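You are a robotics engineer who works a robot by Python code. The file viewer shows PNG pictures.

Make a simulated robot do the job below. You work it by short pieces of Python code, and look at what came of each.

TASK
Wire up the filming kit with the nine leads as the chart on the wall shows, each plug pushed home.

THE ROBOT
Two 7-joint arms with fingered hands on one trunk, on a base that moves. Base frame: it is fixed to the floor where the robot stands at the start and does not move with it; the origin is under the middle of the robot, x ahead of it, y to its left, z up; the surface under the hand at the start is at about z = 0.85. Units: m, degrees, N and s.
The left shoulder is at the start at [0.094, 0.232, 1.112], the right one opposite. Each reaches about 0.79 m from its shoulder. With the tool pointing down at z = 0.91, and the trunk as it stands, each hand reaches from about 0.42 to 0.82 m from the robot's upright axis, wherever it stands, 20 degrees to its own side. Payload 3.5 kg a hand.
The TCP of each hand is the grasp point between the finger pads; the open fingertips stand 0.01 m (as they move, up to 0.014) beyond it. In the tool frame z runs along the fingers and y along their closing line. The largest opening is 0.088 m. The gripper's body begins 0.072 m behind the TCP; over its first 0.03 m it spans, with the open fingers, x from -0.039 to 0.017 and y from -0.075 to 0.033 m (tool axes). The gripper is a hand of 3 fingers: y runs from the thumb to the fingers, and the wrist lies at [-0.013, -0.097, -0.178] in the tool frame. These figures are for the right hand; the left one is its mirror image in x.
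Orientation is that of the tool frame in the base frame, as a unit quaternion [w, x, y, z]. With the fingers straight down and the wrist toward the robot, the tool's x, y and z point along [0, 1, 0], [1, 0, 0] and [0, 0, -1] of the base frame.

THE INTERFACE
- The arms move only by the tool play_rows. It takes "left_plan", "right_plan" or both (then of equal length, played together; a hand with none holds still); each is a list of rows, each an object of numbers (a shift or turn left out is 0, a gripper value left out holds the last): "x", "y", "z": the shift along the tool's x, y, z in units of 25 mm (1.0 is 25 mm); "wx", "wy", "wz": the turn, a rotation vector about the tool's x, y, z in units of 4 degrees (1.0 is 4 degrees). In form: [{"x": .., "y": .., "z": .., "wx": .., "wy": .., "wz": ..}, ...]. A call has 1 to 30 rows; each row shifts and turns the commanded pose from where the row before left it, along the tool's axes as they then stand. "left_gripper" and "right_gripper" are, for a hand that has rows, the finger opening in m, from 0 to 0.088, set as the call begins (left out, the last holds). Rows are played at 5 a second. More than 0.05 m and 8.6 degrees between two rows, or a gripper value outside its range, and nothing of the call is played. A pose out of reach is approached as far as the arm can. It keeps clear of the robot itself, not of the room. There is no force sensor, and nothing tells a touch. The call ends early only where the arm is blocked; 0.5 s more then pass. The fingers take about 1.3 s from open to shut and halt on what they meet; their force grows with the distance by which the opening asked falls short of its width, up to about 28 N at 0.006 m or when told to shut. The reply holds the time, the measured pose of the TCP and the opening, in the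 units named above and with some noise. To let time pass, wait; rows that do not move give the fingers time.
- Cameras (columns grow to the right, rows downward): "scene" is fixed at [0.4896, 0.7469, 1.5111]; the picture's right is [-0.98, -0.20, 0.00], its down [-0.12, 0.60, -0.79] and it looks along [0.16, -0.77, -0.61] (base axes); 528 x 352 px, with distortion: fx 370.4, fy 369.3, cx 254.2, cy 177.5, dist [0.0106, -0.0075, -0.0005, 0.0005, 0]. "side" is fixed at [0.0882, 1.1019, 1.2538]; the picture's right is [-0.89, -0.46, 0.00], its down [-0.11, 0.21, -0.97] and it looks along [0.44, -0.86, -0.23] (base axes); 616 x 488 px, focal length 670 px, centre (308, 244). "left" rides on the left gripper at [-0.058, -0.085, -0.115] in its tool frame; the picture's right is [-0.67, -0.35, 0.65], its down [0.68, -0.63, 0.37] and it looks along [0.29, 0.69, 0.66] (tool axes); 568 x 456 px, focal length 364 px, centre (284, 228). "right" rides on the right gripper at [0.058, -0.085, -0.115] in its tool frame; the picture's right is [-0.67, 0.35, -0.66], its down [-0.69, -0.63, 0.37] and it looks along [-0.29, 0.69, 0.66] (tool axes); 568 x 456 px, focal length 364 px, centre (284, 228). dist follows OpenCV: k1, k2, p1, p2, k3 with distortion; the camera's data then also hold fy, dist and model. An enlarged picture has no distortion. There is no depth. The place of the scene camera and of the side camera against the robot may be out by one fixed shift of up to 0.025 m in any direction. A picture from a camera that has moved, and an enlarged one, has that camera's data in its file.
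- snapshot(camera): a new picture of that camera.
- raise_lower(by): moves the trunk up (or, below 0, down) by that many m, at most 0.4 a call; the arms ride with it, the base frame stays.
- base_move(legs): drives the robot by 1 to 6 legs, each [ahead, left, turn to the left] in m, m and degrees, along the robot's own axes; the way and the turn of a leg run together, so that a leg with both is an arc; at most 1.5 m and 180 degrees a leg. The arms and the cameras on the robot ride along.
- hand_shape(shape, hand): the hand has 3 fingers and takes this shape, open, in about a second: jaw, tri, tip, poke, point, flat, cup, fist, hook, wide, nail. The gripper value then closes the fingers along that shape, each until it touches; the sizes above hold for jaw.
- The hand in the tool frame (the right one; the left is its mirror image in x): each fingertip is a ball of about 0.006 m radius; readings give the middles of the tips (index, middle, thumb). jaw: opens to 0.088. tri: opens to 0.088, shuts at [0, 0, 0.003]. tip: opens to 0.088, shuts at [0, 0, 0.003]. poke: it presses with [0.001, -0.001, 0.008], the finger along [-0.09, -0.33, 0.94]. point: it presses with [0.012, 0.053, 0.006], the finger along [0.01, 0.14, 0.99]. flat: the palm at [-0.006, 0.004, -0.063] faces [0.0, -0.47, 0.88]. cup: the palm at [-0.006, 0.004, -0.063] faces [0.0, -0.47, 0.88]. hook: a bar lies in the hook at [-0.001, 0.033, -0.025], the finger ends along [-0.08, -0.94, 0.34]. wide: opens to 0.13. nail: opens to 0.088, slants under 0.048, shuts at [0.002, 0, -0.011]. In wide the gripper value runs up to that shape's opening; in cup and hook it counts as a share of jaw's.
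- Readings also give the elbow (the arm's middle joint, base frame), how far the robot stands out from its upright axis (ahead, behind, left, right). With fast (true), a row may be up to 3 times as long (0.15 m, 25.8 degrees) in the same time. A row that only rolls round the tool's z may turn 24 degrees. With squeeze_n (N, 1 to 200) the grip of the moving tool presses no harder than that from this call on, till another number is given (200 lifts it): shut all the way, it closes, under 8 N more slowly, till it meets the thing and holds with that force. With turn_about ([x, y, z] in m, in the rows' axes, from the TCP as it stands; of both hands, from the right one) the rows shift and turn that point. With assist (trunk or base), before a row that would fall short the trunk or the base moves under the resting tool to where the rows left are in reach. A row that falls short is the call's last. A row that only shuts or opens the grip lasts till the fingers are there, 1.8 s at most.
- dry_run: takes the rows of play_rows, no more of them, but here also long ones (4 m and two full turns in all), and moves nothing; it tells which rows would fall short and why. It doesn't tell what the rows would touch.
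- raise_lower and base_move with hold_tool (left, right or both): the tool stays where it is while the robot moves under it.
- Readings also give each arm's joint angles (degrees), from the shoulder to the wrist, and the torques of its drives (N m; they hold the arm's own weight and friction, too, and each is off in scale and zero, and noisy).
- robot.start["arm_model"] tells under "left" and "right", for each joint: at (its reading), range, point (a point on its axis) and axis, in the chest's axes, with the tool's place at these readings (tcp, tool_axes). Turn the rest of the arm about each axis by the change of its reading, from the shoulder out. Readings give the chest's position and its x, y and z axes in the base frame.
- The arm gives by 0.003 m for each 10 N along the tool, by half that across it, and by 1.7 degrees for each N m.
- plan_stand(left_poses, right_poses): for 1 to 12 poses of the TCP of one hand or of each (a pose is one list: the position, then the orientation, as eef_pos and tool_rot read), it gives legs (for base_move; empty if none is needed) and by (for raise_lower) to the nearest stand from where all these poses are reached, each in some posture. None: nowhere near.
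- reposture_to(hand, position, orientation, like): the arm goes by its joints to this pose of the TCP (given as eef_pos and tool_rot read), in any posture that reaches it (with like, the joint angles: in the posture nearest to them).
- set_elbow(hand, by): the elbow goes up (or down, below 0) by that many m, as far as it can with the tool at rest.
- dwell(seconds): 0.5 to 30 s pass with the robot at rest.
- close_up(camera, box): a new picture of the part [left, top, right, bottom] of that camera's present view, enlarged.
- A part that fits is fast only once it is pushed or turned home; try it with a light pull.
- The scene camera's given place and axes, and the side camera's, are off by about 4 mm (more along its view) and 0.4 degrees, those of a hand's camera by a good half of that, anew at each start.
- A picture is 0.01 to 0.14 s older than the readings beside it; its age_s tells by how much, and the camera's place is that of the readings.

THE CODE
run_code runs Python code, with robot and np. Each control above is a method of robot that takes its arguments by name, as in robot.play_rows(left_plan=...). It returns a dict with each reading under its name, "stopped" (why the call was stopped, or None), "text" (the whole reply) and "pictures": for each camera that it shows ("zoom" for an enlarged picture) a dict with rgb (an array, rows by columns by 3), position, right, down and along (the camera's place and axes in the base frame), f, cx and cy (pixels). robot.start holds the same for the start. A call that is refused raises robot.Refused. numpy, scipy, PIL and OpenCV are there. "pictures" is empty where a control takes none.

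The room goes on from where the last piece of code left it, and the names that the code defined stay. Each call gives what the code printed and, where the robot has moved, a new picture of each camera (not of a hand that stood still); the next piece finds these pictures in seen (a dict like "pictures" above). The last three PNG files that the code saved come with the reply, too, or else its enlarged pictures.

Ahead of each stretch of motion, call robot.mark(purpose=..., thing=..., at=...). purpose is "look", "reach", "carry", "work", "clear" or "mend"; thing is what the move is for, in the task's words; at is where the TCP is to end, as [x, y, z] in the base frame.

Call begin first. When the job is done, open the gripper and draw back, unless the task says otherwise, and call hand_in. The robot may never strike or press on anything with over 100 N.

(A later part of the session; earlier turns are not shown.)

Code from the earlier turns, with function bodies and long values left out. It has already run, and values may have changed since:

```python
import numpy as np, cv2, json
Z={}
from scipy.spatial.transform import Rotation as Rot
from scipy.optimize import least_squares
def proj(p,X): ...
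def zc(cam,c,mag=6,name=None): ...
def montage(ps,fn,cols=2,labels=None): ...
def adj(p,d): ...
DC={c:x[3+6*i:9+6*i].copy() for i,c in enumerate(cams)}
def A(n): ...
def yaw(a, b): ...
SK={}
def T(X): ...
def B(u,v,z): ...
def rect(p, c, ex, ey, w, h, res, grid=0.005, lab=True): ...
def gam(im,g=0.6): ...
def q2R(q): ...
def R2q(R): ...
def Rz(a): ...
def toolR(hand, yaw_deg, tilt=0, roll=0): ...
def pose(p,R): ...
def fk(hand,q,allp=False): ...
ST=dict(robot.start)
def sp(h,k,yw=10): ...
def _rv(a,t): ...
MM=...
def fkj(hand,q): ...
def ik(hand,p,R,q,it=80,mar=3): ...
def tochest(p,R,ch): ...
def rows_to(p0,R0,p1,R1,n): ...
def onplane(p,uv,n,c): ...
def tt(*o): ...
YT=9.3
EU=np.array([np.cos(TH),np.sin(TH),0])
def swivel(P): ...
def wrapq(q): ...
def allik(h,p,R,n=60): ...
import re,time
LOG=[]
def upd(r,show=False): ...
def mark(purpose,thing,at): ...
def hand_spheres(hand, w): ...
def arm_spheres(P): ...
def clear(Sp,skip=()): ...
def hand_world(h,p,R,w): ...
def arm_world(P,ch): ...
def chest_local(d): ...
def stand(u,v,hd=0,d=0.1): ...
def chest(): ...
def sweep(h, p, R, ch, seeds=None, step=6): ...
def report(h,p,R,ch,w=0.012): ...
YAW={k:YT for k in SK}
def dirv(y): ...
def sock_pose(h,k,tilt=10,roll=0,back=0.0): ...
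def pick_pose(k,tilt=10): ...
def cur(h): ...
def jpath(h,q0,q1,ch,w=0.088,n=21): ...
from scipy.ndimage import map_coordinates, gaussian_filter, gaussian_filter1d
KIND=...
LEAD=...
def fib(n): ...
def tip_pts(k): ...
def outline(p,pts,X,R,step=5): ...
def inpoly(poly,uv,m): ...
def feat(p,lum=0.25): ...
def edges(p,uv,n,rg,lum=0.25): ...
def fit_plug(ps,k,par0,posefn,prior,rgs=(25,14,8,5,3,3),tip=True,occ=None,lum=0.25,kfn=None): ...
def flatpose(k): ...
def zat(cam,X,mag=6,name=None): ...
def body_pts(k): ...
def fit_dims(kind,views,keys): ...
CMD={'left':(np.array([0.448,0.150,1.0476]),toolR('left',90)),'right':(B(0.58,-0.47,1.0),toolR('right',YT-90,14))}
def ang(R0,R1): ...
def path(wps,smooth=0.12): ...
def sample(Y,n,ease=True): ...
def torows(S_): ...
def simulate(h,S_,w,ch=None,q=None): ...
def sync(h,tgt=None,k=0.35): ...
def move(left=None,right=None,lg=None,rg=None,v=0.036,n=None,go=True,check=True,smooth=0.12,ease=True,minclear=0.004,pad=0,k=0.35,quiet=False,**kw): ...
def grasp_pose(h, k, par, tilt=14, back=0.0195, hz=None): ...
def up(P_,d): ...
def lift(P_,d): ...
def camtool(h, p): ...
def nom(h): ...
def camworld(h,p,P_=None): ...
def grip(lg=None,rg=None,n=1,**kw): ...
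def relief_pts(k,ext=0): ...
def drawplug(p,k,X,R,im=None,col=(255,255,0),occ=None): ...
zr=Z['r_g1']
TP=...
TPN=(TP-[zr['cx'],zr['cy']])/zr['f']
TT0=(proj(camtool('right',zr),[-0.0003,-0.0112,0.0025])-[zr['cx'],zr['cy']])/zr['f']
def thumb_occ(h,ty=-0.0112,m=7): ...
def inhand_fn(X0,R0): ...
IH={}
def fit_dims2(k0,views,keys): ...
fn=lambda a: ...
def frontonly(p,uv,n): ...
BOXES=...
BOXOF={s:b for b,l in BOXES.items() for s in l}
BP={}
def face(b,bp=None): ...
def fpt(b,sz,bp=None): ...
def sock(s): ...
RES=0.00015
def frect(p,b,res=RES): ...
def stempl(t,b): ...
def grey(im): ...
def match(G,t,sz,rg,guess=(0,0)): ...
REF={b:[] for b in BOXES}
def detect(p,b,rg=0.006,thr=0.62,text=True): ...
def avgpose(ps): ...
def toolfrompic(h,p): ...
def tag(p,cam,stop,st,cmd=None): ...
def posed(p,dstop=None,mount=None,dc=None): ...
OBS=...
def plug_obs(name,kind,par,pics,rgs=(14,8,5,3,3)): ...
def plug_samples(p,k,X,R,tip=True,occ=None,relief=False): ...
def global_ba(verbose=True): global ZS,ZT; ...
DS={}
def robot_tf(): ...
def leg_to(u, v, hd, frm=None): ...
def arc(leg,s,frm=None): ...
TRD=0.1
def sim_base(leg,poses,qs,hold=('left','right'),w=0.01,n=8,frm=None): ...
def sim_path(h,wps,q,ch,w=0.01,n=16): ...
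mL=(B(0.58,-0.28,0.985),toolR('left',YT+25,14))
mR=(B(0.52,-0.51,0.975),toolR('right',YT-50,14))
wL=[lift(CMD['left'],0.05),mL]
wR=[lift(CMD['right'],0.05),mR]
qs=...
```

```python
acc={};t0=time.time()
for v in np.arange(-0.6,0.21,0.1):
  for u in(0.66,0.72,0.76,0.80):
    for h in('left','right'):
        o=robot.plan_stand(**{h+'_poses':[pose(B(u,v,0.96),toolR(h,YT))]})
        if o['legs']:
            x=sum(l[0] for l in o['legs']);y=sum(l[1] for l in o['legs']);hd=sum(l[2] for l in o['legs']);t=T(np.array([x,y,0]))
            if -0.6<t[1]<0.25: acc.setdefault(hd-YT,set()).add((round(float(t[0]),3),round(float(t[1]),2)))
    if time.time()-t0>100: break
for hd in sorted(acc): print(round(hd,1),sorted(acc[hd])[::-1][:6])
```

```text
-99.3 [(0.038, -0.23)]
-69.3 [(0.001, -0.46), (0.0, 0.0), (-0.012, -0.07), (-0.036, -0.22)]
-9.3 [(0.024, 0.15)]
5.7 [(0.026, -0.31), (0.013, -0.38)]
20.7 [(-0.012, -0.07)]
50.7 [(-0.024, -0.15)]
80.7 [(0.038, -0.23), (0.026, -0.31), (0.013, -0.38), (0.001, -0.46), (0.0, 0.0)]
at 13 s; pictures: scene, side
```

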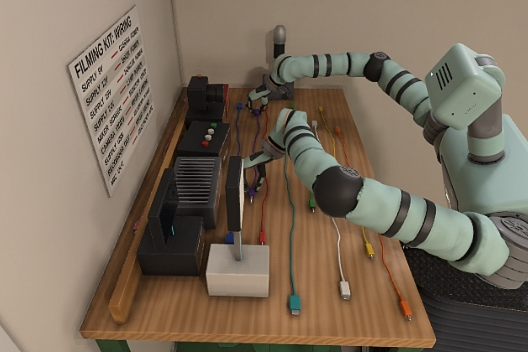

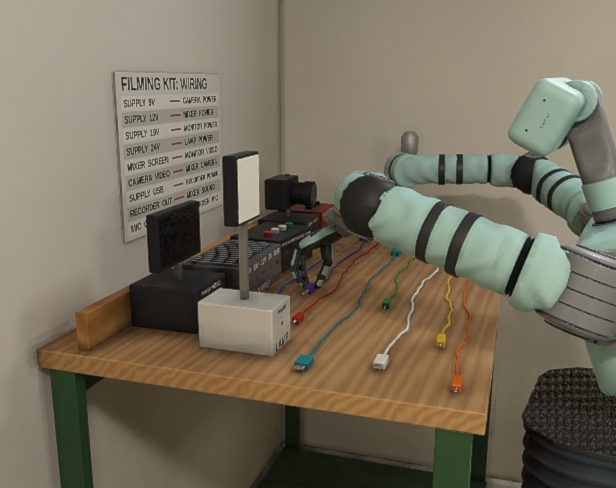

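```python
for S1 in[(-0.008,-0.21,-42),(-0.008,-0.21,-45),(-0.008,-0.23,-45),(-0.008,-0.19,-43)]:
    leg=leg_to(*S1);print(S1);o=sim_base(leg,{'left':mL,'right':mR},qs);ch=stand(*S1)
    for roll in(0,-12):
        sim_path('left',[mL,(B(.62,-.55,.95),toolR('left',YT,14,roll)),sock_pose('left','rec_mic',14,roll,0.04),sock_pose('left','rec_mic',14,roll)],o['left'][0],ch)
    sim_path('right',[mR,(B(.44,-.64,.93),toolR('right',YT-15,14,-25)),sock_pose('right','mic',14,-32,0.038),sock_pose('right','mic',14,-32,0.001)],o['right'][0],ch)
```

```text
(-0.008, -0.21, -42)
 base: left hand (0.131, 'mixerC', 0) arm (0.0672, 'panel', 5) margin (18, 4) ikerr 0.0001 [103. 115. -53. 126. 123. -84.  40.] sw -95 end [ 0.58  -0.28   0.985]
 base: right hand (0.1279, 'michead', 47) arm (0.067, 'sidewall', 5) margin (23, 5) ikerr 0.0001 [130.  31. -74.  71. 123. -71.   4.] sw 75 end [ 0.52  -0.51   0.975]
  left: hand (0.0024, 'rec', 0, 16) arm (0.0487, 'lens', 12, 16) joint margin (9, 4, 16) ikerr 0.0019 end [115.  31. -54.  11. 109. -76. -29.] sw 78
  left: hand (0.0024, 'rec', 0, 16) arm (0.0236, 'lens', 12, 16) joint margin (18, 4, 0) ikerr 0.0001 end [103.  45. -51.  43. 106. -64. -19.] sw -110
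  right: hand (0.003, 'mic', 0, 16) arm (0.02, 'sidewall', 5, 13) joint margin (25, 5, 10) ikerr 0.0001 end [ 119.   30.  -71.   48.  134. -108.  -61.] sw 87
(-0.008, -0.21, -45)
 base: left hand (0.131, 'mixerC', 0) arm (0.0641, 'panel', 5) margin (17, 4) ikerr 0.0002 [103. 122. -54. 127. 124. -82.  37.] sw -95 end [ 0.58  -0.28   0.985]
 base: right hand (0.1279, 'michead', 47) arm (0.075, 'sidewall', 5) margin (23, 5) ikerr 0.0001 [131.  26. -74.  65. 125. -72.   1.] sw 75 end [ 0.52  -0.51   0.975]
  left: hand (0.0024, 'rec', 0, 16) arm (0.0436, 'lens', 12, 16) joint margin (17, 4, 0) ikerr 0.0002 end [109.  42. -53.  31. 106. -78. -17.] sw -110
  left: hand (0.0024, 'rec', 0, 16) arm (0.0225, 'lens', 12, 16) joint margin (17, 4, 0) ikerr 0.0001 end [101.  52. -53.  50. 107. -62. -15.] sw -107
  right: hand (0.003, 'mic', 0, 16) arm (0.0341, 'sidewall', 5, 13) joint margin (25, 5, 10) ikerr 0.0001 end [ 121.   23.  -70.   38.  133. -109.  -65.] sw 88
(-0.008, -0.23, -45)
 base: left hand (0.131, 'mixerC', 0) arm (0.0639, 'panel', 5) margin (16, 4) ikerr 0.0002 [103. 127. -56. 128. 126. -80.  33.] sw -95 end [ 0.58  -0.28   0.985]
 base: right hand (0.1279, 'michead', 47) arm (0.0636, 'sidewall', 5) margin (23, 5) ikerr 0.0001 [131.  24. -74.  66. 123. -71.   4.] sw 74 end [ 0.52  -0.51   0.975]
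  left: hand (0.0024, 'rec', 0, 16) arm (0.0416, 'lens', 12, 16) joint margin (16, 4, 0) ikerr 0.0002 end [106.  49. -54.  42. 107. -78. -12.] sw -108
  left: hand (0.0024, 'rec', 0, 16) arm (0.0218, 'lens', 12, 16) joint margin (16, 4, 0) ikerr 0.0001 end [ 99.  57. -55.  56. 109. -61. -14.] sw -104
  right: hand (0.003, 'mic', 0, 16) arm (0.0154, 'sidewall', 5, 13) joint margin (26, 5, 9) ikerr 0.0001 end [ 121.   23.  -70.   44.  133. -108.  -61.] sw 87
(-0.008, -0.19, -43)
 base: left hand (0.131, 'mixerC', 0) arm (0.0651, 'panel', 5) margin (19, 4) ikerr 0.0002 [104. 112. -53. 125. 121. -87.  44.] sw -95 end [ 0.58  -0.28   0.985]
 base: right hand (0.1279, 'michead', 47) arm (0.0826, 'sidewall', 5) margin (23, 5) ikerr 0.0001 [129.  31. -74.  68. 125. -72.  -0.] sw 76 end [ 0.52  -0.51   0.975]
  left: hand (0.0024, 'rec', 0, 16) arm (0.0479, 'lens', 12, 16) joint margin (5, 4, 15) ikerr 0.0129 end [116.  28. -58.   7. 112. -75. -31.] sw -105
  left: hand (0.0024, 'rec', 0, 16) arm (0.0247, 'lens', 12, 16) joint margin (19, 4, 0) ikerr 0.0002 end [105.  42. -50.  36. 105. -64. -22.] sw -112
  right: hand (0.003, 'mic', 0, 16) arm (0.0437, 'sidewall', 5, 13) joint margin (25, 5, 9) ikerr 0.0001 end [ 120.   27.  -70.   39.  134. -110.  -66.] sw 89
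at 13 s; pictures: none, as the robot has not moved
```

```python
STOP=[10]
def snap(cam,X=None,mag=4,px=None,name=None):
    if px is None:
        p=dict(seen[cam]) if cam in('scene','side') else robot.snapshot(camera=cam)['pictures'][cam]
        px=proj(adj(p,DC[cam]) if cam in('scene','side') else p,X)
    z=zc(cam,px,mag,name);return tag(z,cam,len(LOG),ST)
mark('carry','purple lead',SK['rec_mic']-0.02*EU)
r=move(left=wL,right=wR)
if r:
    pl=[snap('left',px=(310,300)),snap('right',px=(258,300)),snap('side',CMD['left'][0]+0.015*EU,6),snap('scene',CMD['left'][0]+0.015*EU,6),snap('side',CMD['right'][0],6),snap('scene',CMD['right'][0],6)]
    montage([gam(p['rgb']) for p in pl],'m1.png',3)
```

```text
left: hand (0.0423, 'supply', 6, 0) arm (0.1009, 'table', 1, 0) joint margin (36, 2, 14) ikerr 0.0002 end [129.  13. -61.  52. 101. -88.  35.] sw -86
right: hand (0.0677, 'rec', 6, 0) arm (0.13, 'table', 4, 0) joint margin (24, 5, 14) ikerr 0.0001 end [112. 102. -73.  87. 140. -79. -19.] sw 96
14 rows; ['every row is in reach']
left at [ 0.5796 -0.2806  0.9864] err mm [-0.4 -0.6  1.4] deg 0.43 w 0.0075 q [129.4, 13.4, -60.8, 53.6, 100.5, -88.8, 36.1] elbow [0.4285 0.061  1.076 ]
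right at [ 0.5194 -0.5095  0.9741] err mm [-0.6  0.5 -0.9] deg 0.28 w 0.0079 q [111.3, 102.3, -72.3, 88.1, 140.2, -79.5, -18.4] elbow [ 0.1421 -0.5408  1.0754]
at 16 s; pictures: scene, right, left, side, m1.png
```

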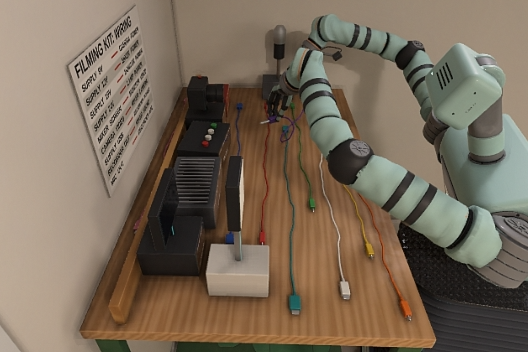

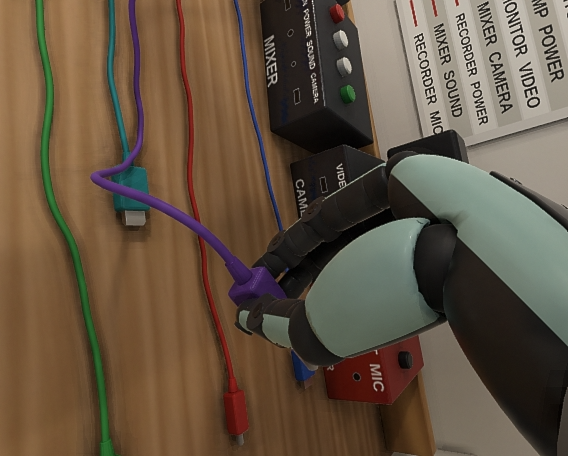

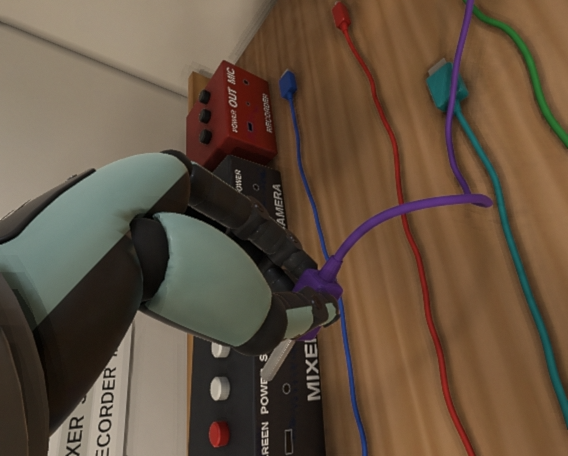

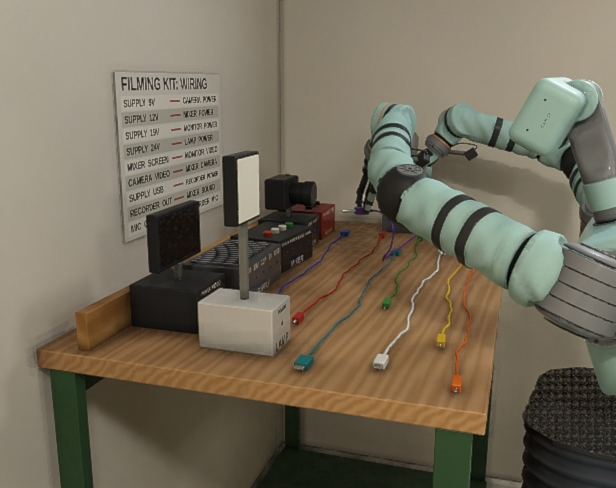

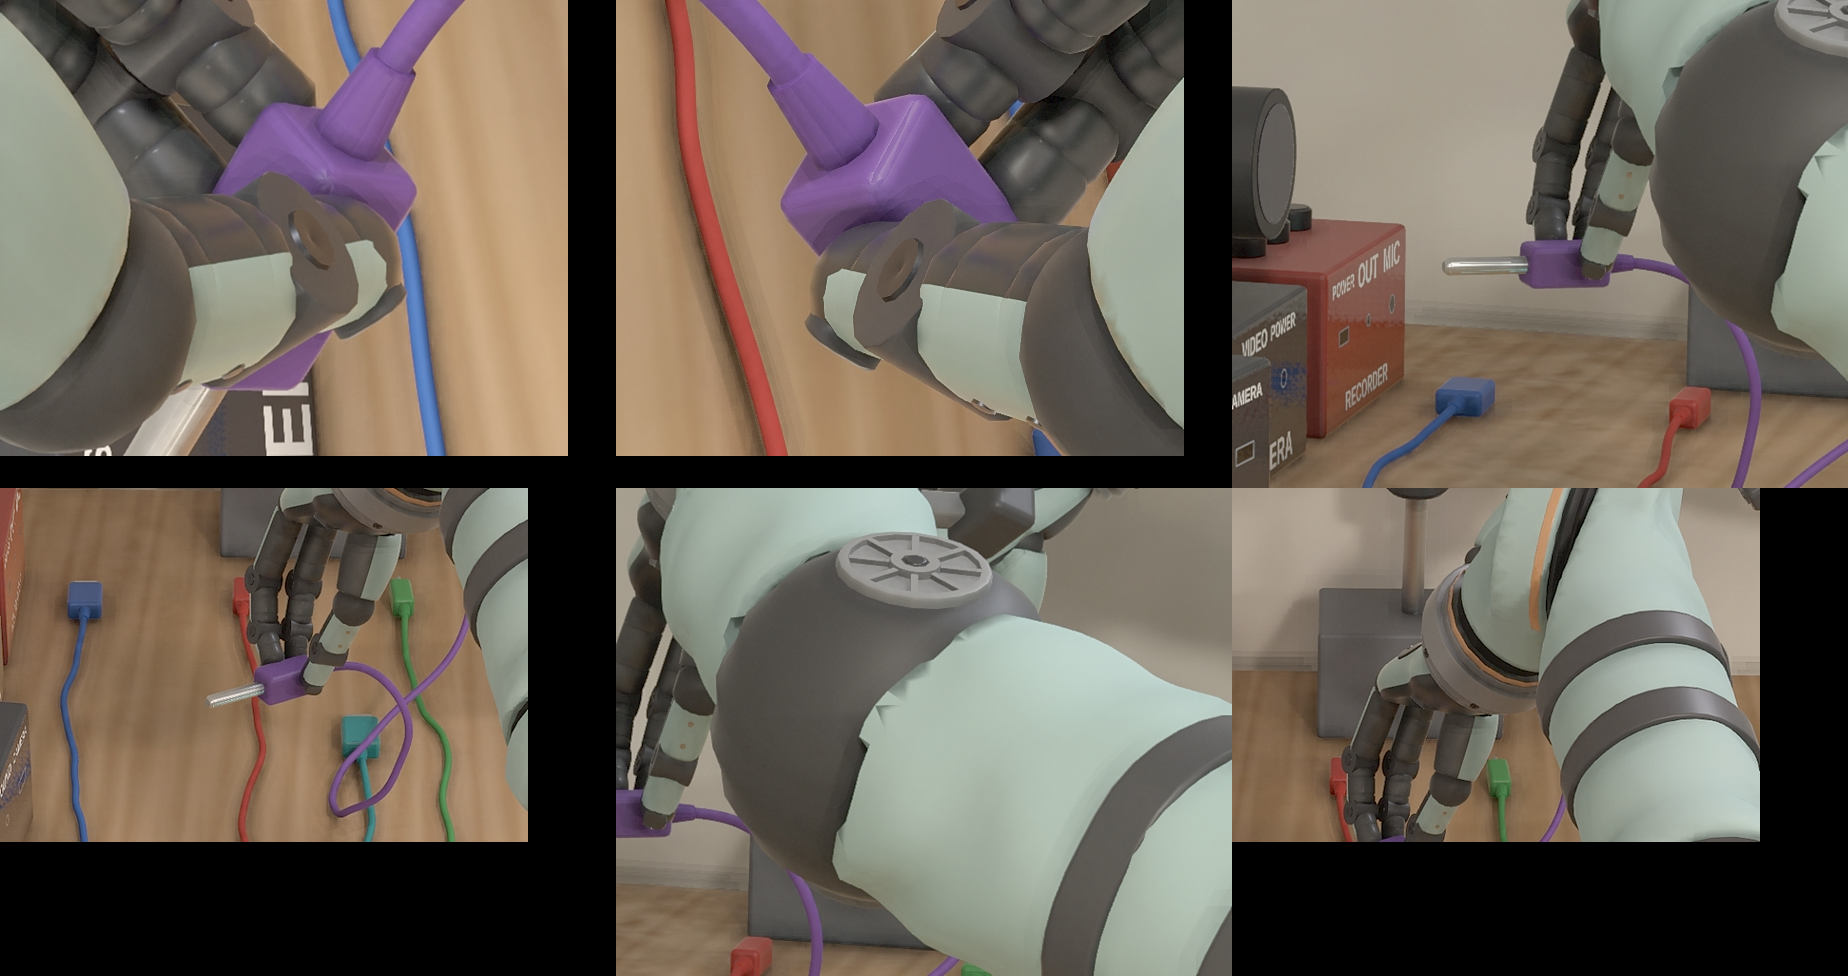

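```python
print(ST['left_fingertips'],ST['right_fingertips'])
HUE={'purple':(272,22),'blue':(220,18),'teal':(180,18),'green':(122,28),'yellow':(49,8),'orange':(22,7),'red':(1,9),'pink':(332,20)}
def colmask(p,lead):
    key='_m'+lead
    if key not in p:
        hsv=cv2.cvtColor(cv2.GaussianBlur(p['rgb'],(0,0),0.8).astype(np.float32)/255,cv2.COLOR_RGB2HSV)
        if lead=='white': m=(hsv[...,1]<0.22)&(hsv[...,2]>0.42)&((hsv[...,0]<70)|(hsv[...,0]>300)|(hsv[...,1]<0.05))
        else:
            h0,dh=HUE[lead];m=(abs((hsv[...,0]-h0+180)%360-180)<dh+6)&(hsv[...,1]>{'orange':0.72,'yellow':0.6,'pink':0.3,'red':0.5}.get(lead,0.33))
        p[key]=m.astype(np.float32)
    return p[key]
def hand_occluder(h,tips,P_):
    # capsules of the three distal fingers, in the world
    t=np.array(tips);s=-1 if h=='left' else 1;C=[]
    for i in(0,1):
        a=t[i];b=a+[0,0.011,-0.010];c=np.array([(0.011,-0.011)[i]*s,0.030,-0.034])
        for u_,v_,r in((a,b,.0062),(b,c,.0075)): C+=[list(u_+(v_-u_)*x)+[r] for x in np.linspace(0,1,5)]
    a=t[2];b=a+[0,-0.009,-0.019];c=np.array([0.003*s,-0.030,-0.047])
    for u_,v_,r in((a+[0,0,.001],b,.0066),(b,c,.009)): C+=[list(u_+(v_-u_)*x)+[r] for x in np.linspace(0,1,6)]
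    C=np.array(C);C[:,:3]=C[:,:3]@P_[1].T+P_[0];return C
def plug_edges(p,lead,X,R,rg,C=None,own=None,usetip=True):
    k=KIND[LEAD[lead]];step=5 if p['cam'] in('left','right') else 3
    P3,uv,n,ist=_ps2(p,k,X,R,step);keep=np.ones(len(uv),bool)
    if own is not None: keep&=own(p,uv,n)
    elif C is not None:
        W=P3@R.T+X;o=p['position'];d=W-o;L=np.linalg.norm(d,axis=1);d/=L[:,None];cc=C[:,:3]-o;tt_=d@cc.T;dist=np.sqrt(np.maximum((cc*cc).sum(1)-tt_**2,0))
        keep&=~((dist<C[:,3]+0.0004)&(tt_<L[:,None]+0.001)).any(1)
    off,g,ok=edges(p,uv,n,rg);t=uv+off[:,None]*n;M=colmask(p,lead)
    def at(q): return map_coordinates(M,[q[:,1],q[:,0]],order=1,mode='nearest')
    good=np.where(ist==0,(at(t-3*n)>0.5)&(at(t+3*n)<0.5),usetip&(at(t-2*n)<0.5)&(at(t+3*n)<0.5))
    m=keep&ok&good&(g>0.015);return P3[m],t[m],n[m],ist[m],uv[keep&~m]
def _ps2(p,k,X,R,step):
    P3,uv,n,bh=outline(p,body_pts(k),X,R,step);T3,tuv,tn,th=outline(p,tip_pts(k),X,R,step);rh=outline(p,relief_pts(k,0.012),X,R)[3]
    kb=~inpoly(th,uv,3)&~inpoly(rh,uv,5);kt=~inpoly(bh,tuv,3)
    return np.r_[P3[kb],T3[kt]],np.r_[uv[kb],tuv[kt]],np.r_[n[kb],tn[kt]],np.r_[np.zeros(kb.sum(),int),np.ones(kt.sum(),int)]
def own_occ(h,tip):
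    def occ(p,uv,n):
        zt=camtool('right',zr);tp=np.array(tip)*[-1 if h=='left' else 1,1,1]
        d=(proj(zt,tp)-[zr['cx'],zr['cy']])/zr['f']-TT0
        w=np.clip((500-TP[:,0])/250,0,1)[:,None];Q=(TPN+d*w)*[1 if h=='right' else -1,1]*p['f']+[p['cx'],p['cy']]
        return ~inpoly(Q,uv,5*p['f']/1456)
    return occ
def joint_fit(h,lead,pics,faces=(),ih=None,prior=(.002,.002,.002,4,4,4),rgs=(16,10,6,4,3),show='m1.png',boxsd=(.002,.002,.0007,.4),cols=3,usetip=True):
    """pics: pictures for the plug; faces: (picture, box) pairs. All from the present stop."""
    X0,R0=ih or IH[h];own=[p for p in list(pics)+[f[0] for f in faces] if p['cam']==h];tool0=own[0]['tool'] if own else CMD[h]
    cams=sorted({p['cam'] for p in list(pics)+[f[0] for f in faces]}|{h});bl=sorted({f[1] for f in faces})
    s6=lambda a,b:np.r_[[a]*3,[np.radians(b)]*3]
    pri=np.r_[prior,np.concatenate([s6(.0012,.06) if c in('scene','side') else s6(.0008,.14) for c in cams]),np.tile(boxsd,len(bl))];nc=6+6*len(cams)
    def un(z):
        x=z*pri;ds={c:x[6+6*i:12+6*i] for i,c in enumerate(cams)};Xi,Ri=inhand_fn(X0,R0)(x[:6]);d=ds[h]
        tp=(tool0[0]+d[:3],Rot.from_rotvec(d[3:]).as_matrix()@tool0[1])
        return ds,(Xi,Ri),tp,(tp[0]+tp[1]@Xi,tp[1]@Ri),{b:BP[b]+x[nc+4*i:nc+4*i+4] for i,b in enumerate(bl)}
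    FD=[]
    for p,b in faces:
        d=detect(posed(p),b)
        if d: FD.append((p,b,np.array([o[0] for o in d]),np.array([o[1] for o in d]),[o[3] for o in d]))
    z=np.zeros(len(pri));tips=ST[h+'_fingertips']
    for rg in rgs:
        ds,_,tp,(X,R),bp=un(z);C=hand_occluder(h,tips,tp);D=[]
        for p in pics:
            q=posed(p,ds[p['cam']]);q['cam']=p['cam'];far=p['cam'] in('scene','side')
            e=plug_edges(q,lead,X,R,max(2.5,rg*(0.6 if far else 1)),C,own_occ(h,tips[2]) if p['cam']==h else None,usetip and (rg<12 or p['cam']!=h))
            for kk in q:
                if kk.startswith('_'): p[kk]=q[kk]
            D.append((p,)+e)
        def f(z):
            ds,_,tp,(X,R),bp=un(z);r=[]
            for p,P3,t,n,ist,_ in D:
                if len(P3): r.append(np.where(ist,0.7,1)*np.sum((np.atleast_2d(proj(posed(p,ds[p['cam']]),P3@R.T+X))-t)*n,1)/1.2)
            for p,b,sz,uv,_ in FD: r.append((np.atleast_2d(proj(posed(p,ds[p['cam']]),fpt(b,sz,bp[b])))-uv).ravel()/0.7)
            r=np.concatenate(r);c=max(1,rg/5);return np.r_[np.sign(r)*c*np.sqrt(np.log1p((r/c)**2)),z]
        so=least_squares(f,z);z=so.x
    ds,ihp,tp,(X,R),bp=un(z);ims=[];txt=[]
    for p,P3,t,n,ist,bad in D:
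        q=posed(p,ds[p['cam']]);im=gam(p['rgb'],0.7).copy()
        if len(P3):
            uv=np.atleast_2d(proj(q,P3@R.T+X));e=np.sum((uv-t)*n,1);txt.append(f"{p['cam']}:{len(e)}pts med{np.median(abs(e)):.2f}")
            for (a,b),ee in zip(uv,e): cv2.circle(im,(int(a*16),int(b*16)),11,(255,255,0) if abs(ee)<1.5 else (255,0,0),-1,cv2.LINE_AA,4)
        for a,b in bad: cv2.circle(im,(int(a*16),int(b*16)),9,(0,200,255),-1,cv2.LINE_AA,4)
        for pf,b,sz,uv,_ in FD:
            if pf is p:
                for a in np.atleast_2d(proj(q,fpt(b,sz,bp[b]))): cv2.drawMarker(im,(int(round(a[0])),int(round(a[1]))),(0,255,0),cv2.MARKER_CROSS,7,1)
        ims.append(im)
    for p,b,sz,uv,nm in FD:
        q=posed(p,ds[p['cam']]);pr=np.atleast_2d(proj(q,fpt(b,sz,bp[b])));txt.append(f"{p['cam']}/{b}:{len(sz)}f rms{np.sqrt(((pr-uv)**2).mean()):.2f}")
        if not any(p is a for a in pics):
            im=gam(p['rgb'],0.7).copy()
            for a in pr: cv2.drawMarker(im,(int(round(a[0])),int(round(a[1]))),(0,255,0),cv2.MARKER_CROSS,7,1)
            ims.append(im)
    if show: montage(ims,show,cols)
    cov=np.linalg.inv(so.jac.T@so.jac);Rn=toolR(h,0,14).T;e=np.degrees(Rot.from_matrix(Rn.T@ihp[1]).as_rotvec())
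    print(h,'; '.join(txt));print('  in hand: front (mm, plug axes)',(Rn.T@ihp[0]*1000).round(2),'roll/pitch(down+)/yaw vs tilt14',e.round(2),'sd',(np.sqrt(np.diag(cov))[:6]*pri[:6]*[1e3,1e3,1e3,1,1,1]).round(2),'maxprior',np.abs(z[6:]).max().round(1))
    return dict(ih=ihp,tool=tp,plug=(X,R),bp=bp,un=un,z=z,cov=cov,FD=FD,ds=ds,h=h,lead=lead)
IH['left']=(toolR('left',0,14).T@np.array([0.021,0.0,-0.003]),toolR('left',0,14).T)
F=joint_fit('left','purple',[pl[0],pl[2],pl[3]],prior=(.003,.003,.003,6,6,6),rgs=(24,16,10,6,4,3,3))
```

```text
[[-0.0037, 0.0087, 0.0024], [0.0091, 0.0076, 0.0016], [-0.003, -0.0114, 0.0017]] [[0.0061, 0.0104, 0.0032], [-0.0083, 0.0101, 0.0016], [0.0009, -0.0105, 0.0011]]
left left:60pts med0.39; side:86pts med0.36; scene:69pts med0.28
  in hand: front (mm, plug axes) [22.56  3.   -6.5 ] roll/pitch(down+)/yaw vs tilt14 [-1.17 -0.58  8.87] sd [0.19 0.17 0.23 0.72 0.3  0.31] maxprior 0.6
at 16 s; pictures: m1.png
```

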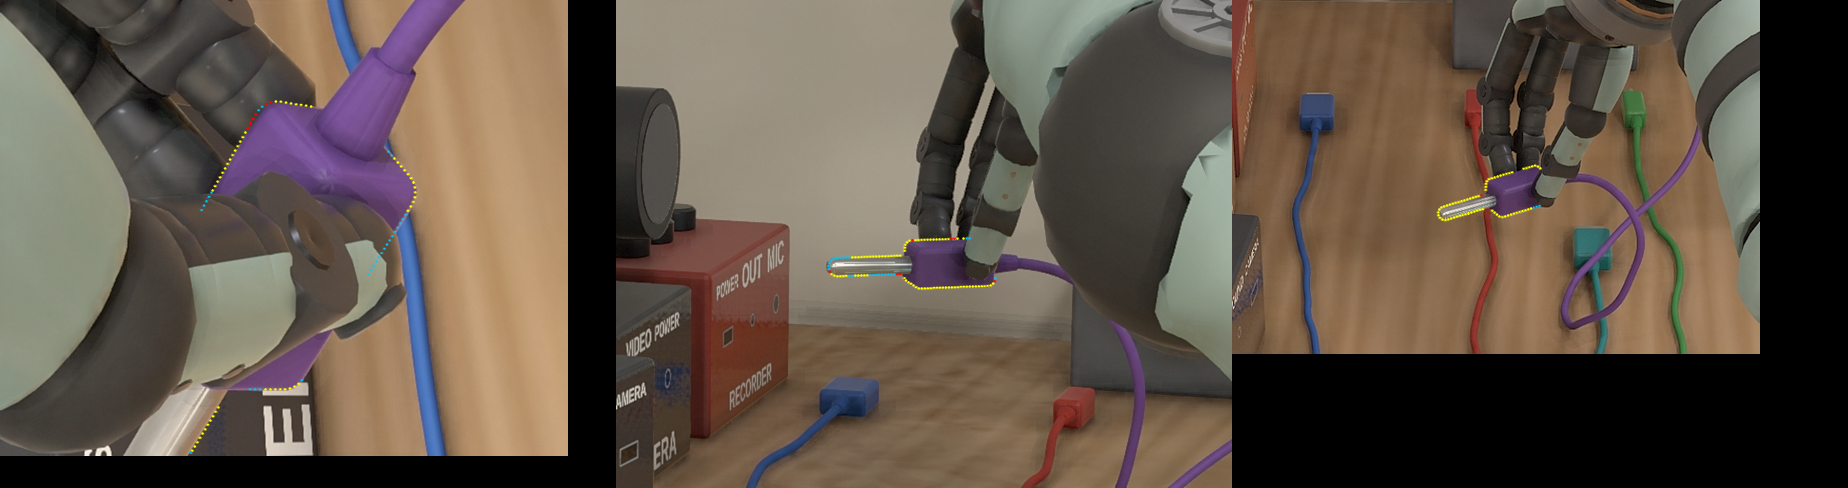

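```python
IH['left']=F['ih']
r=upd(robot.dwell(seconds=1.5));print(ST['left_fingertips'],ST['right_fingertips'],ST['left_width'],ST['right_width'])
pl2=[snap('left',px=(310,300)),snap('right',px=(258,300))]
ims=[np.dstack([gam(a['rgb'])[...,2],gam(b['rgb'])[...,2],gam(b['rgb'])[...,2]]) for a,b in zip(pl[:2],pl2)]
montage(ims,'m1.png')
```

```text
[[-0.0037, 0.0087, 0.0024], [0.0087, 0.0109, 0.0032], [0.0005, -0.0114, 0.0024]] [[0.0061, 0.0104, 0.0032], [-0.0083, 0.0101, 0.0016], [0.0009, -0.0105, 0.0011]] 0.0076 0.0079
at 17 s; pictures: scene, side, m1.png
```

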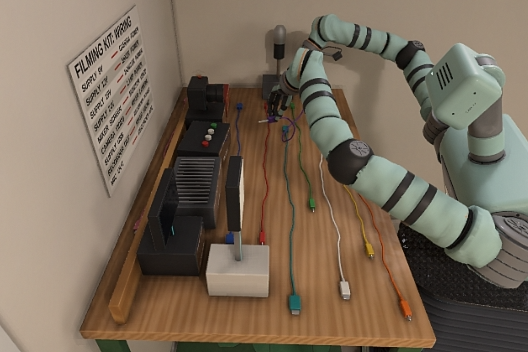

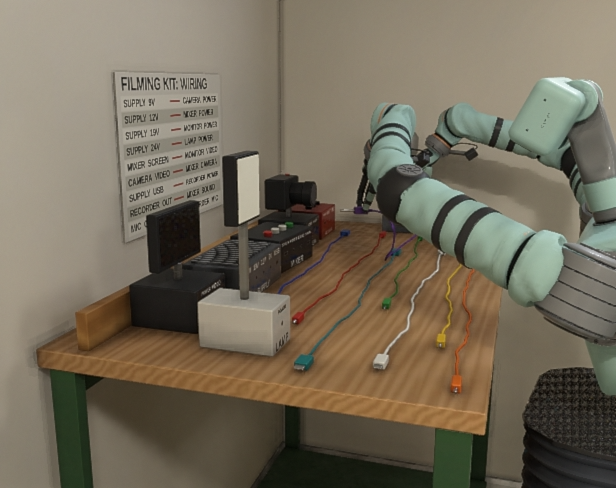

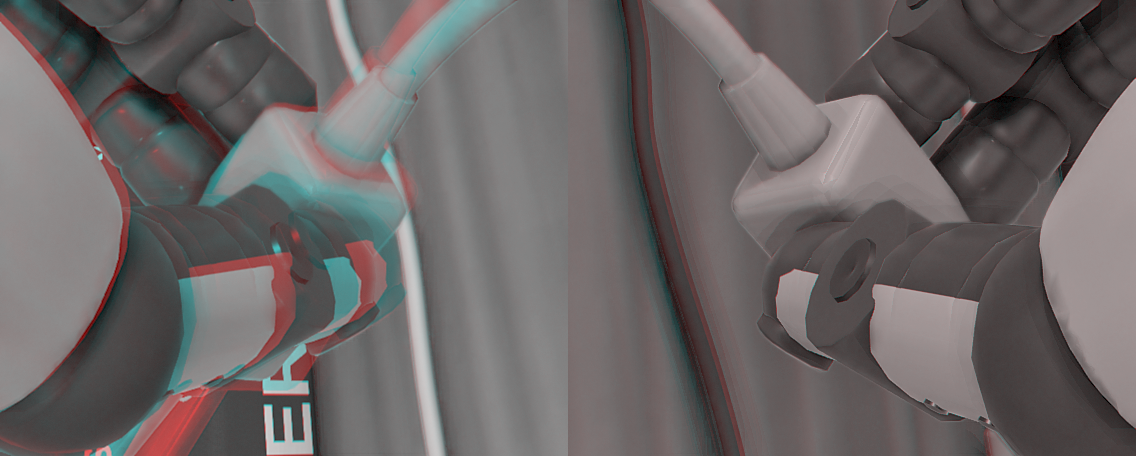

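```python
ih0=(toolR('left',0,14).T@np.array([0.0215,0.0,-0.005]),toolR('left',0,14).T)
F=joint_fit('left','purple',[pl2[0],snap('side',CMD['left'][0]+0.015*EU,6),snap('scene',CMD['left'][0]+0.015*EU,6)],ih=ih0,prior=(.003,.003,.003,6,6,6),rgs=(24,16,10,6,4,3,3))
ims=[]
for i in range(3):
    r=upd(robot.dwell(seconds=0.5));print(ST['clock'],ST['left_fingertips'],ST['left_width']);ims.append(gam(snap('left',px=(310,300))['rgb']))
montage(ims,'m2.png',3)
```

```text
left left:45pts med0.84; side:94pts med0.47; scene:71pts med0.20
  in hand: front (mm, plug axes) [24.03 -1.38 -6.6 ] roll/pitch(down+)/yaw vs tilt14 [-0.13  0.06 -1.39] sd [0.26 0.46 0.41 0.81 0.35 0.7 ] maxprior 0.7
17.8 [[-0.0037, 0.0087, 0.0024], [0.0087, 0.0109, 0.0032], [0.0002, -0.0114, 0.0015]] 0.0076
18.3 [[-0.0037, 0.0087, 0.0024], [0.0087, 0.0109, 0.0032], [0.0002, -0.0114, 0.0015]] 0.0076
18.8 [[-0.0037, 0.0087, 0.0024], [0.0087, 0.0109, 0.0032], [0.0002, -0.0114, 0.0015]] 0.0076
at 19 s; pictures: scene, side, m1.png, m2.png
```

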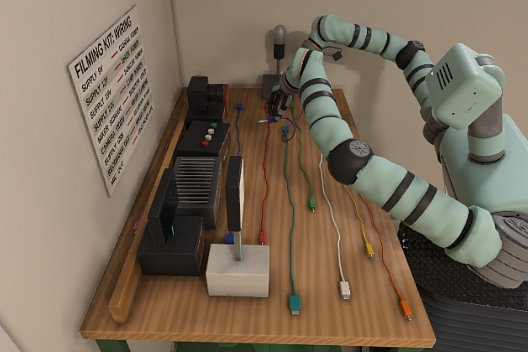

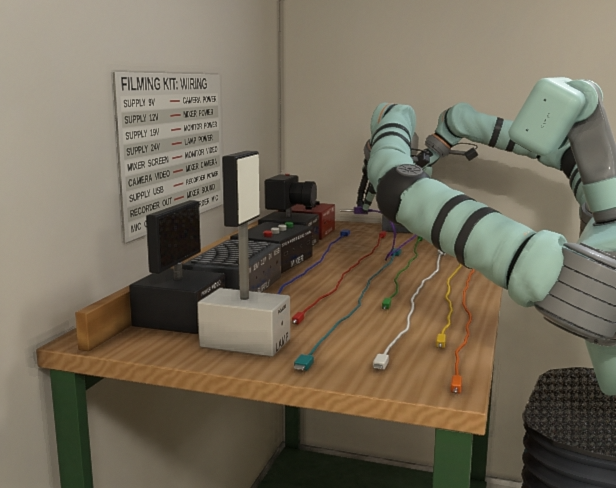

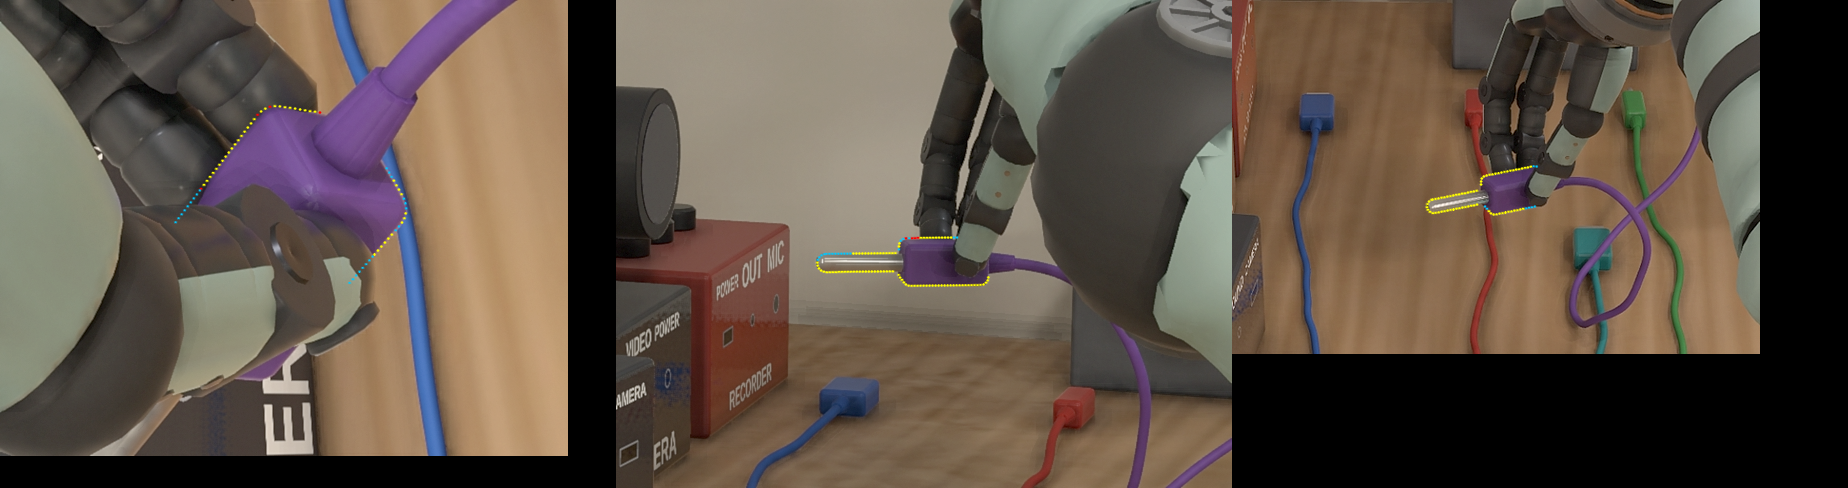

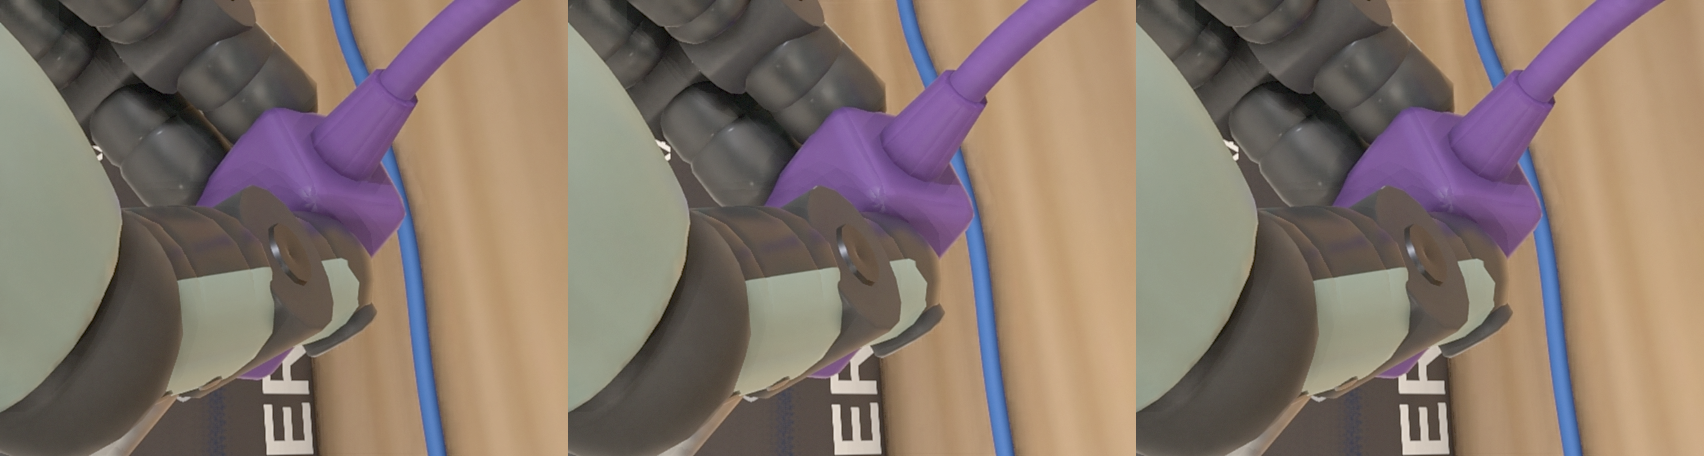

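```python
IH['left']=F['ih']
def addobs(p,bs,pr=True):
    for b in bs:
        d=detect(posed(p),b,rg=0.007)
        if pr: print(p['cam'],b,[(o[3],round(o[2],2),(o[4]*1000).round(1).tolist()) for o in d if o[3]!='t'],sum(o[3]=='t' for o in d),'text')
        OBS.extend([(p,b,o[0],o[1],o[3]) for o in d])
pa=snap('left',SK['rec_out'],4.5,name='l_rec1');addobs(pa,['rec'])
pb=snap('left',SK['mx_power'],3);addobs(pb,['mx'])
pc=snap('right',SK['mx_sound'],3);addobs(pc,['mx'])
pd=snap('right',SK['rec_mic'],5);addobs(pd,['rec'])
global_ba()
montage([frect(posed(pa),'rec')],'m1.png',1)
def base(legs,hold=None):
    kw={'hold_tool':hold} if hold else {}
    r=upd(robot.base_move(legs=[[float(a) for a in l] for l in legs],**kw));print('stand',np.round(robot_tf(),4),'stands out',ST['stands out'])
    for h in('left','right'):
        held=hold in(h,'both')
        if held: print(h,'drift mm',(T(cur(h)[0]-CMD[h][0])*1000).round(1),round(ang(cur(h)[1],CMD[h][1]),2),ST[h+'_joint angles'],'elbow',T(ST[h+'_elbow']))
        sync(h,CMD[h] if held else None,0.7)
    return r
mid=(-0.010,-0.12,-24);S1=(-0.008,-0.21,-45)
legs=[leg_to(*mid),leg_to(*S1,frm=mid)];print(legs,[np.round(arc(legs[0],s),3) for s in(.5,)],np.round(arc(legs[1],.5,mid),3))
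r=base(legs,'both')
```

```text
left rec [('rec_power', 0.92, [-0.9, 1.1]), ('rec_out', 0.94, [-0.7, 1.1]), ('rec_mic', 0.94, [-0.6, 1.1])] 0 text
left mx [('mx_screen', 0.97, [-1.8, 1.1]), ('mx_power', 0.95, [-1.7, 1.1])] 0 text
right mx [('mx_power', 0.95, [0.7, 0.5]), ('mx_sound', 0.97, [0.4, 0.4]), ('mx_cam', 0.97, [0.1, 0.3])] 0 text
right rec [('rec_mic', 0.93, [-0.9, -0.2])] 0 text
cost 16.7 n 292 ZS,ZT [0.8904 0.8506] [0.0014 0.0014]
left mount mm [ 0.4  -1.85 -0.52] +- [0.87 0.86 1.33] [ 0.09  0.22 -0.15]
right mount mm [-0.95  0.58  3.17] +- [0.89 0.85 1.5 ] [ 0.04 -0.02 -0.04]
scene [ -1.3  -2.  -17.5] [ 0.04 -0.26 -0.25]
side [ -1.7  -5.6 -13.2] [0.07 0.17 0.23]
cam [ 0.7436 -0.4377  0.8904  0.4104]
lamp [0.5932 0.1804 0.8904 0.    ]
mic [ 0.5015 -0.704   0.8904 -0.    ]
mon [0.7398 0.1176 0.8904 0.3963]
mx [ 0.7242 -0.2697  0.8904 -6.5376]
rec [ 0.7445 -0.5817  0.8904  0.4284]
su [ 0.7223 -0.0679  0.8904  1.2211]
{('left', 0): [0.1, -0.1, -0.5], ('left', 1): [0.1, -0.0, 0.2], ('left', 3): [0.0, 0.2, 0.2], ('left', 4): [-0.3, -0.3, 0.3], ('left', 10): [-0.0, 0.2, -0.1], ('right', 0): [0.0, -0.2, -0.0], ('right', 1): [0.0, 0.8, 0.5], ('right', 2): [-0.0, 0.1, -0.2], ('right', 3): [0.0, -0.2, 0.1], ('right', 4): [-0.1, -1.1, 0.0], ('right', 10): [0.2, 0.3, -0.5]}
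[[0.023554045565087767, -0.11975479299756461, -14.799999999999999], [0.05292053116886008, -0.0734489739546205, -21.0]] [array([ -0.  ,  -0.06, -16.6 ])] [ -0.005  -0.165 -34.5  ]
stand [ -0.0111  -0.2159 -45.6   ] stands out [0.602, 0.258, 0.592, 0.295]
left drift mm [-0.7 -4.3  1. ] 0.52 [102.1, 124.0, -52.4, 126.9, 126.2, -82.4, 35.9] elbow [0.4423 0.0608 1.089 ]
right drift mm [-2.2 -3.9  1. ] 0.37 [132.4, 25.4, -74.8, 65.4, 125.9, -71.0, 0.9] elbow [ 0.1541 -0.6434  1.0962]
at 25 s; pictures: scene, right, left, side, m1.png
```

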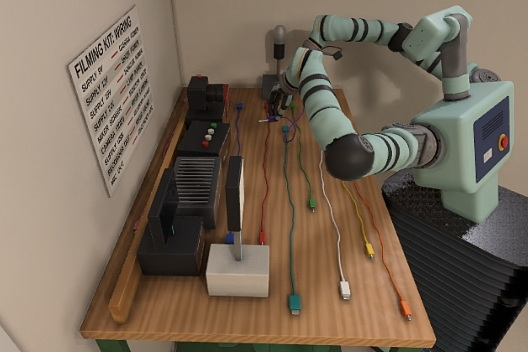

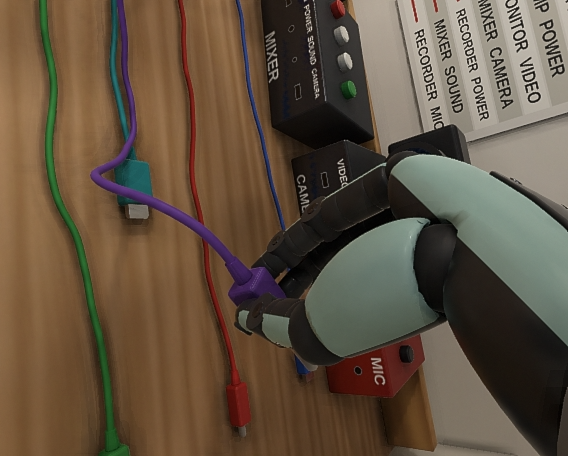

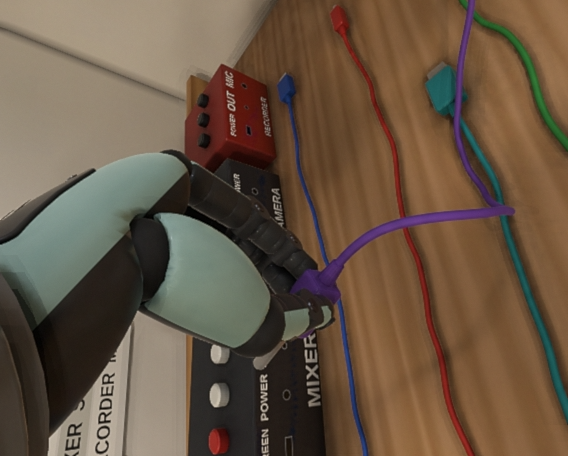

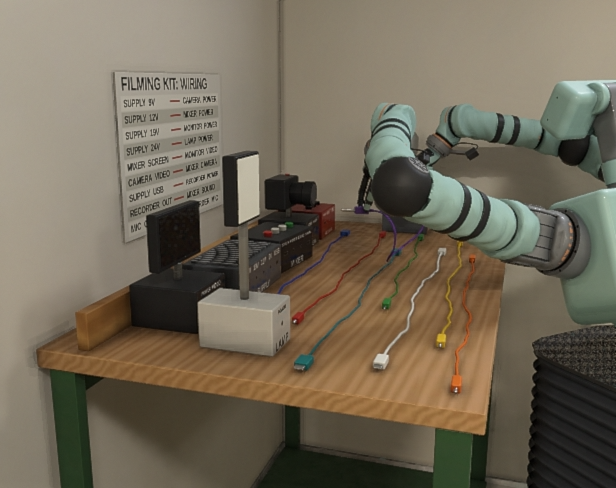

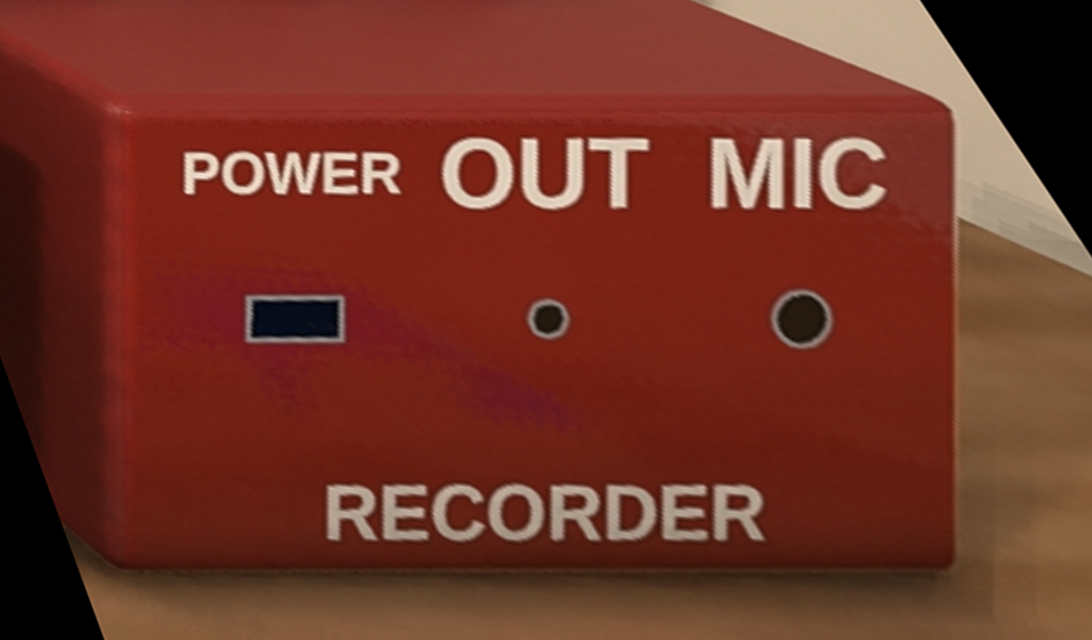

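```python
def make_ref(p,b,srange=(-1,1),rows=(0.0215,-0.029),reset=True,pr=True):
    q=posed(p,DS.get(p['stop']));d=detect(q,b,text=False);off=np.mean([o[4] for o in d],0);G=grey(frect(q,b));H,W=G.shape
    if reset: REF[b]=[]
    half=0.019*len(BOXES[b])+0.004;hw,hh=int(0.0065/RES),int(0.0066/RES)
    for z in rows:
        for s in np.arange(-half+0.006,half,0.0095):
            if not srange[0]<s<srange[1]: continue
            cx,cy=int(round(W/2-(s+off[0])/RES)),int(round(H/2-(z+off[1])/RES));t=G[cy-hh:cy+hh+1,cx-hw:cx+hw+1].copy()
            col=np.abs(t-np.median(t)).max(0)>0.45*np.ptp(t)
            if t.min()>0.5 and np.ptp(t)>14 and col.mean()>0.55 and t.std()>5: REF[b].append((np.array([(W/2-cx)*RES,(H/2-cy)*RES])-off,t))
    if pr: print(b,len(REF[b]),'patches; anchor',(off*1000).round(2),[(o[4]*1000).round(2).tolist() for o in d])
make_ref(Z['l_rec1'],'rec');make_ref(Z['r1'],'mx');make_ref(Z['l3'],'su',(-0.06,1));make_ref(Z['l1'],'su',(-1,-0.06),reset=False);make_ref(Z['r9'],'cam');make_ref(Z['l2'],'mon',(-1,0.03))
for s in SK: SK[s]=sock(s);YAW[s]=BP[BOXOF[s]][3]+YT
for cam,X,m,b in[('left',SK['rec_out'],4.5,'rec'),('left',SK['mx_power'],3,'mx'),('right',SK['mx_sound'],3,'mx'),('right',SK['rec_mic'],5,'rec')]:
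    p=snap(cam,X,m);d=detect(posed(p),b,rg=0.009);print(cam,b,len(d),(np.mean([o[4] for o in d],0)*1000).round(1),(np.std([o[4] for o in d],0)*1000).round(2))
F=joint_fit('left','purple',[snap('left',px=(305,315),mag=3.3),snap('side',CMD['left'][0]+0.015*EU,6),snap('scene',CMD['left'][0]+0.015*EU,6)],prior=(.003,.003,.003,6,6,6),rgs=(24,16,10,6,4,3,3))
```

```text
rec 16 patches; anchor [-0.  0.] [[-0.02, 0.01], [0.0, -0.0], [0.01, -0.01]]
mx 17 patches; anchor [-0.01 -0.03] [[0.05, -0.01], [0.01, -0.0], [-0.04, -0.07], [-0.04, -0.03]]
su 17 patches; anchor [0.01 0.01] [[0.01, -0.07], [-0.01, -0.03], [0.0, 0.01], [0.03, 0.06], [0.02, 0.05]]
su 19 patches; anchor [-0.01  0.05] [[0.08, -0.01], [0.04, 0.05], [0.02, 0.06], [-0.04, 0.1], [-0.12, 0.06]]
cam 13 patches; anchor [0.   0.01] [[0.02, 0.0], [-0.02, 0.01]]
mon 12 patches; anchor [ 0. -0.] [[0.04, -0.0], [-0.04, 0.0]]
left rec 19 [-0.2 -0.6] [0.02 0.04]
left mx 9 [ 0.  -0.3] [0.03 0.08]
right mx 17 [0.3 0.3] [0.12 0.08]
right rec 4 [-0.3 -0.1] [0.22 0.03]
left left:37pts med0.77; side:93pts med0.32; scene:72pts med0.20
  in hand: front (mm, plug axes) [23.09 -0.5  -6.92] roll/pitch(down+)/yaw vs tilt14 [ 1.51 -1.22 -0.41] sd [0.38 0.57 0.56 0.83 0.33 0.76] maxprior 0.5
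at 25 s; pictures: m1.png
```

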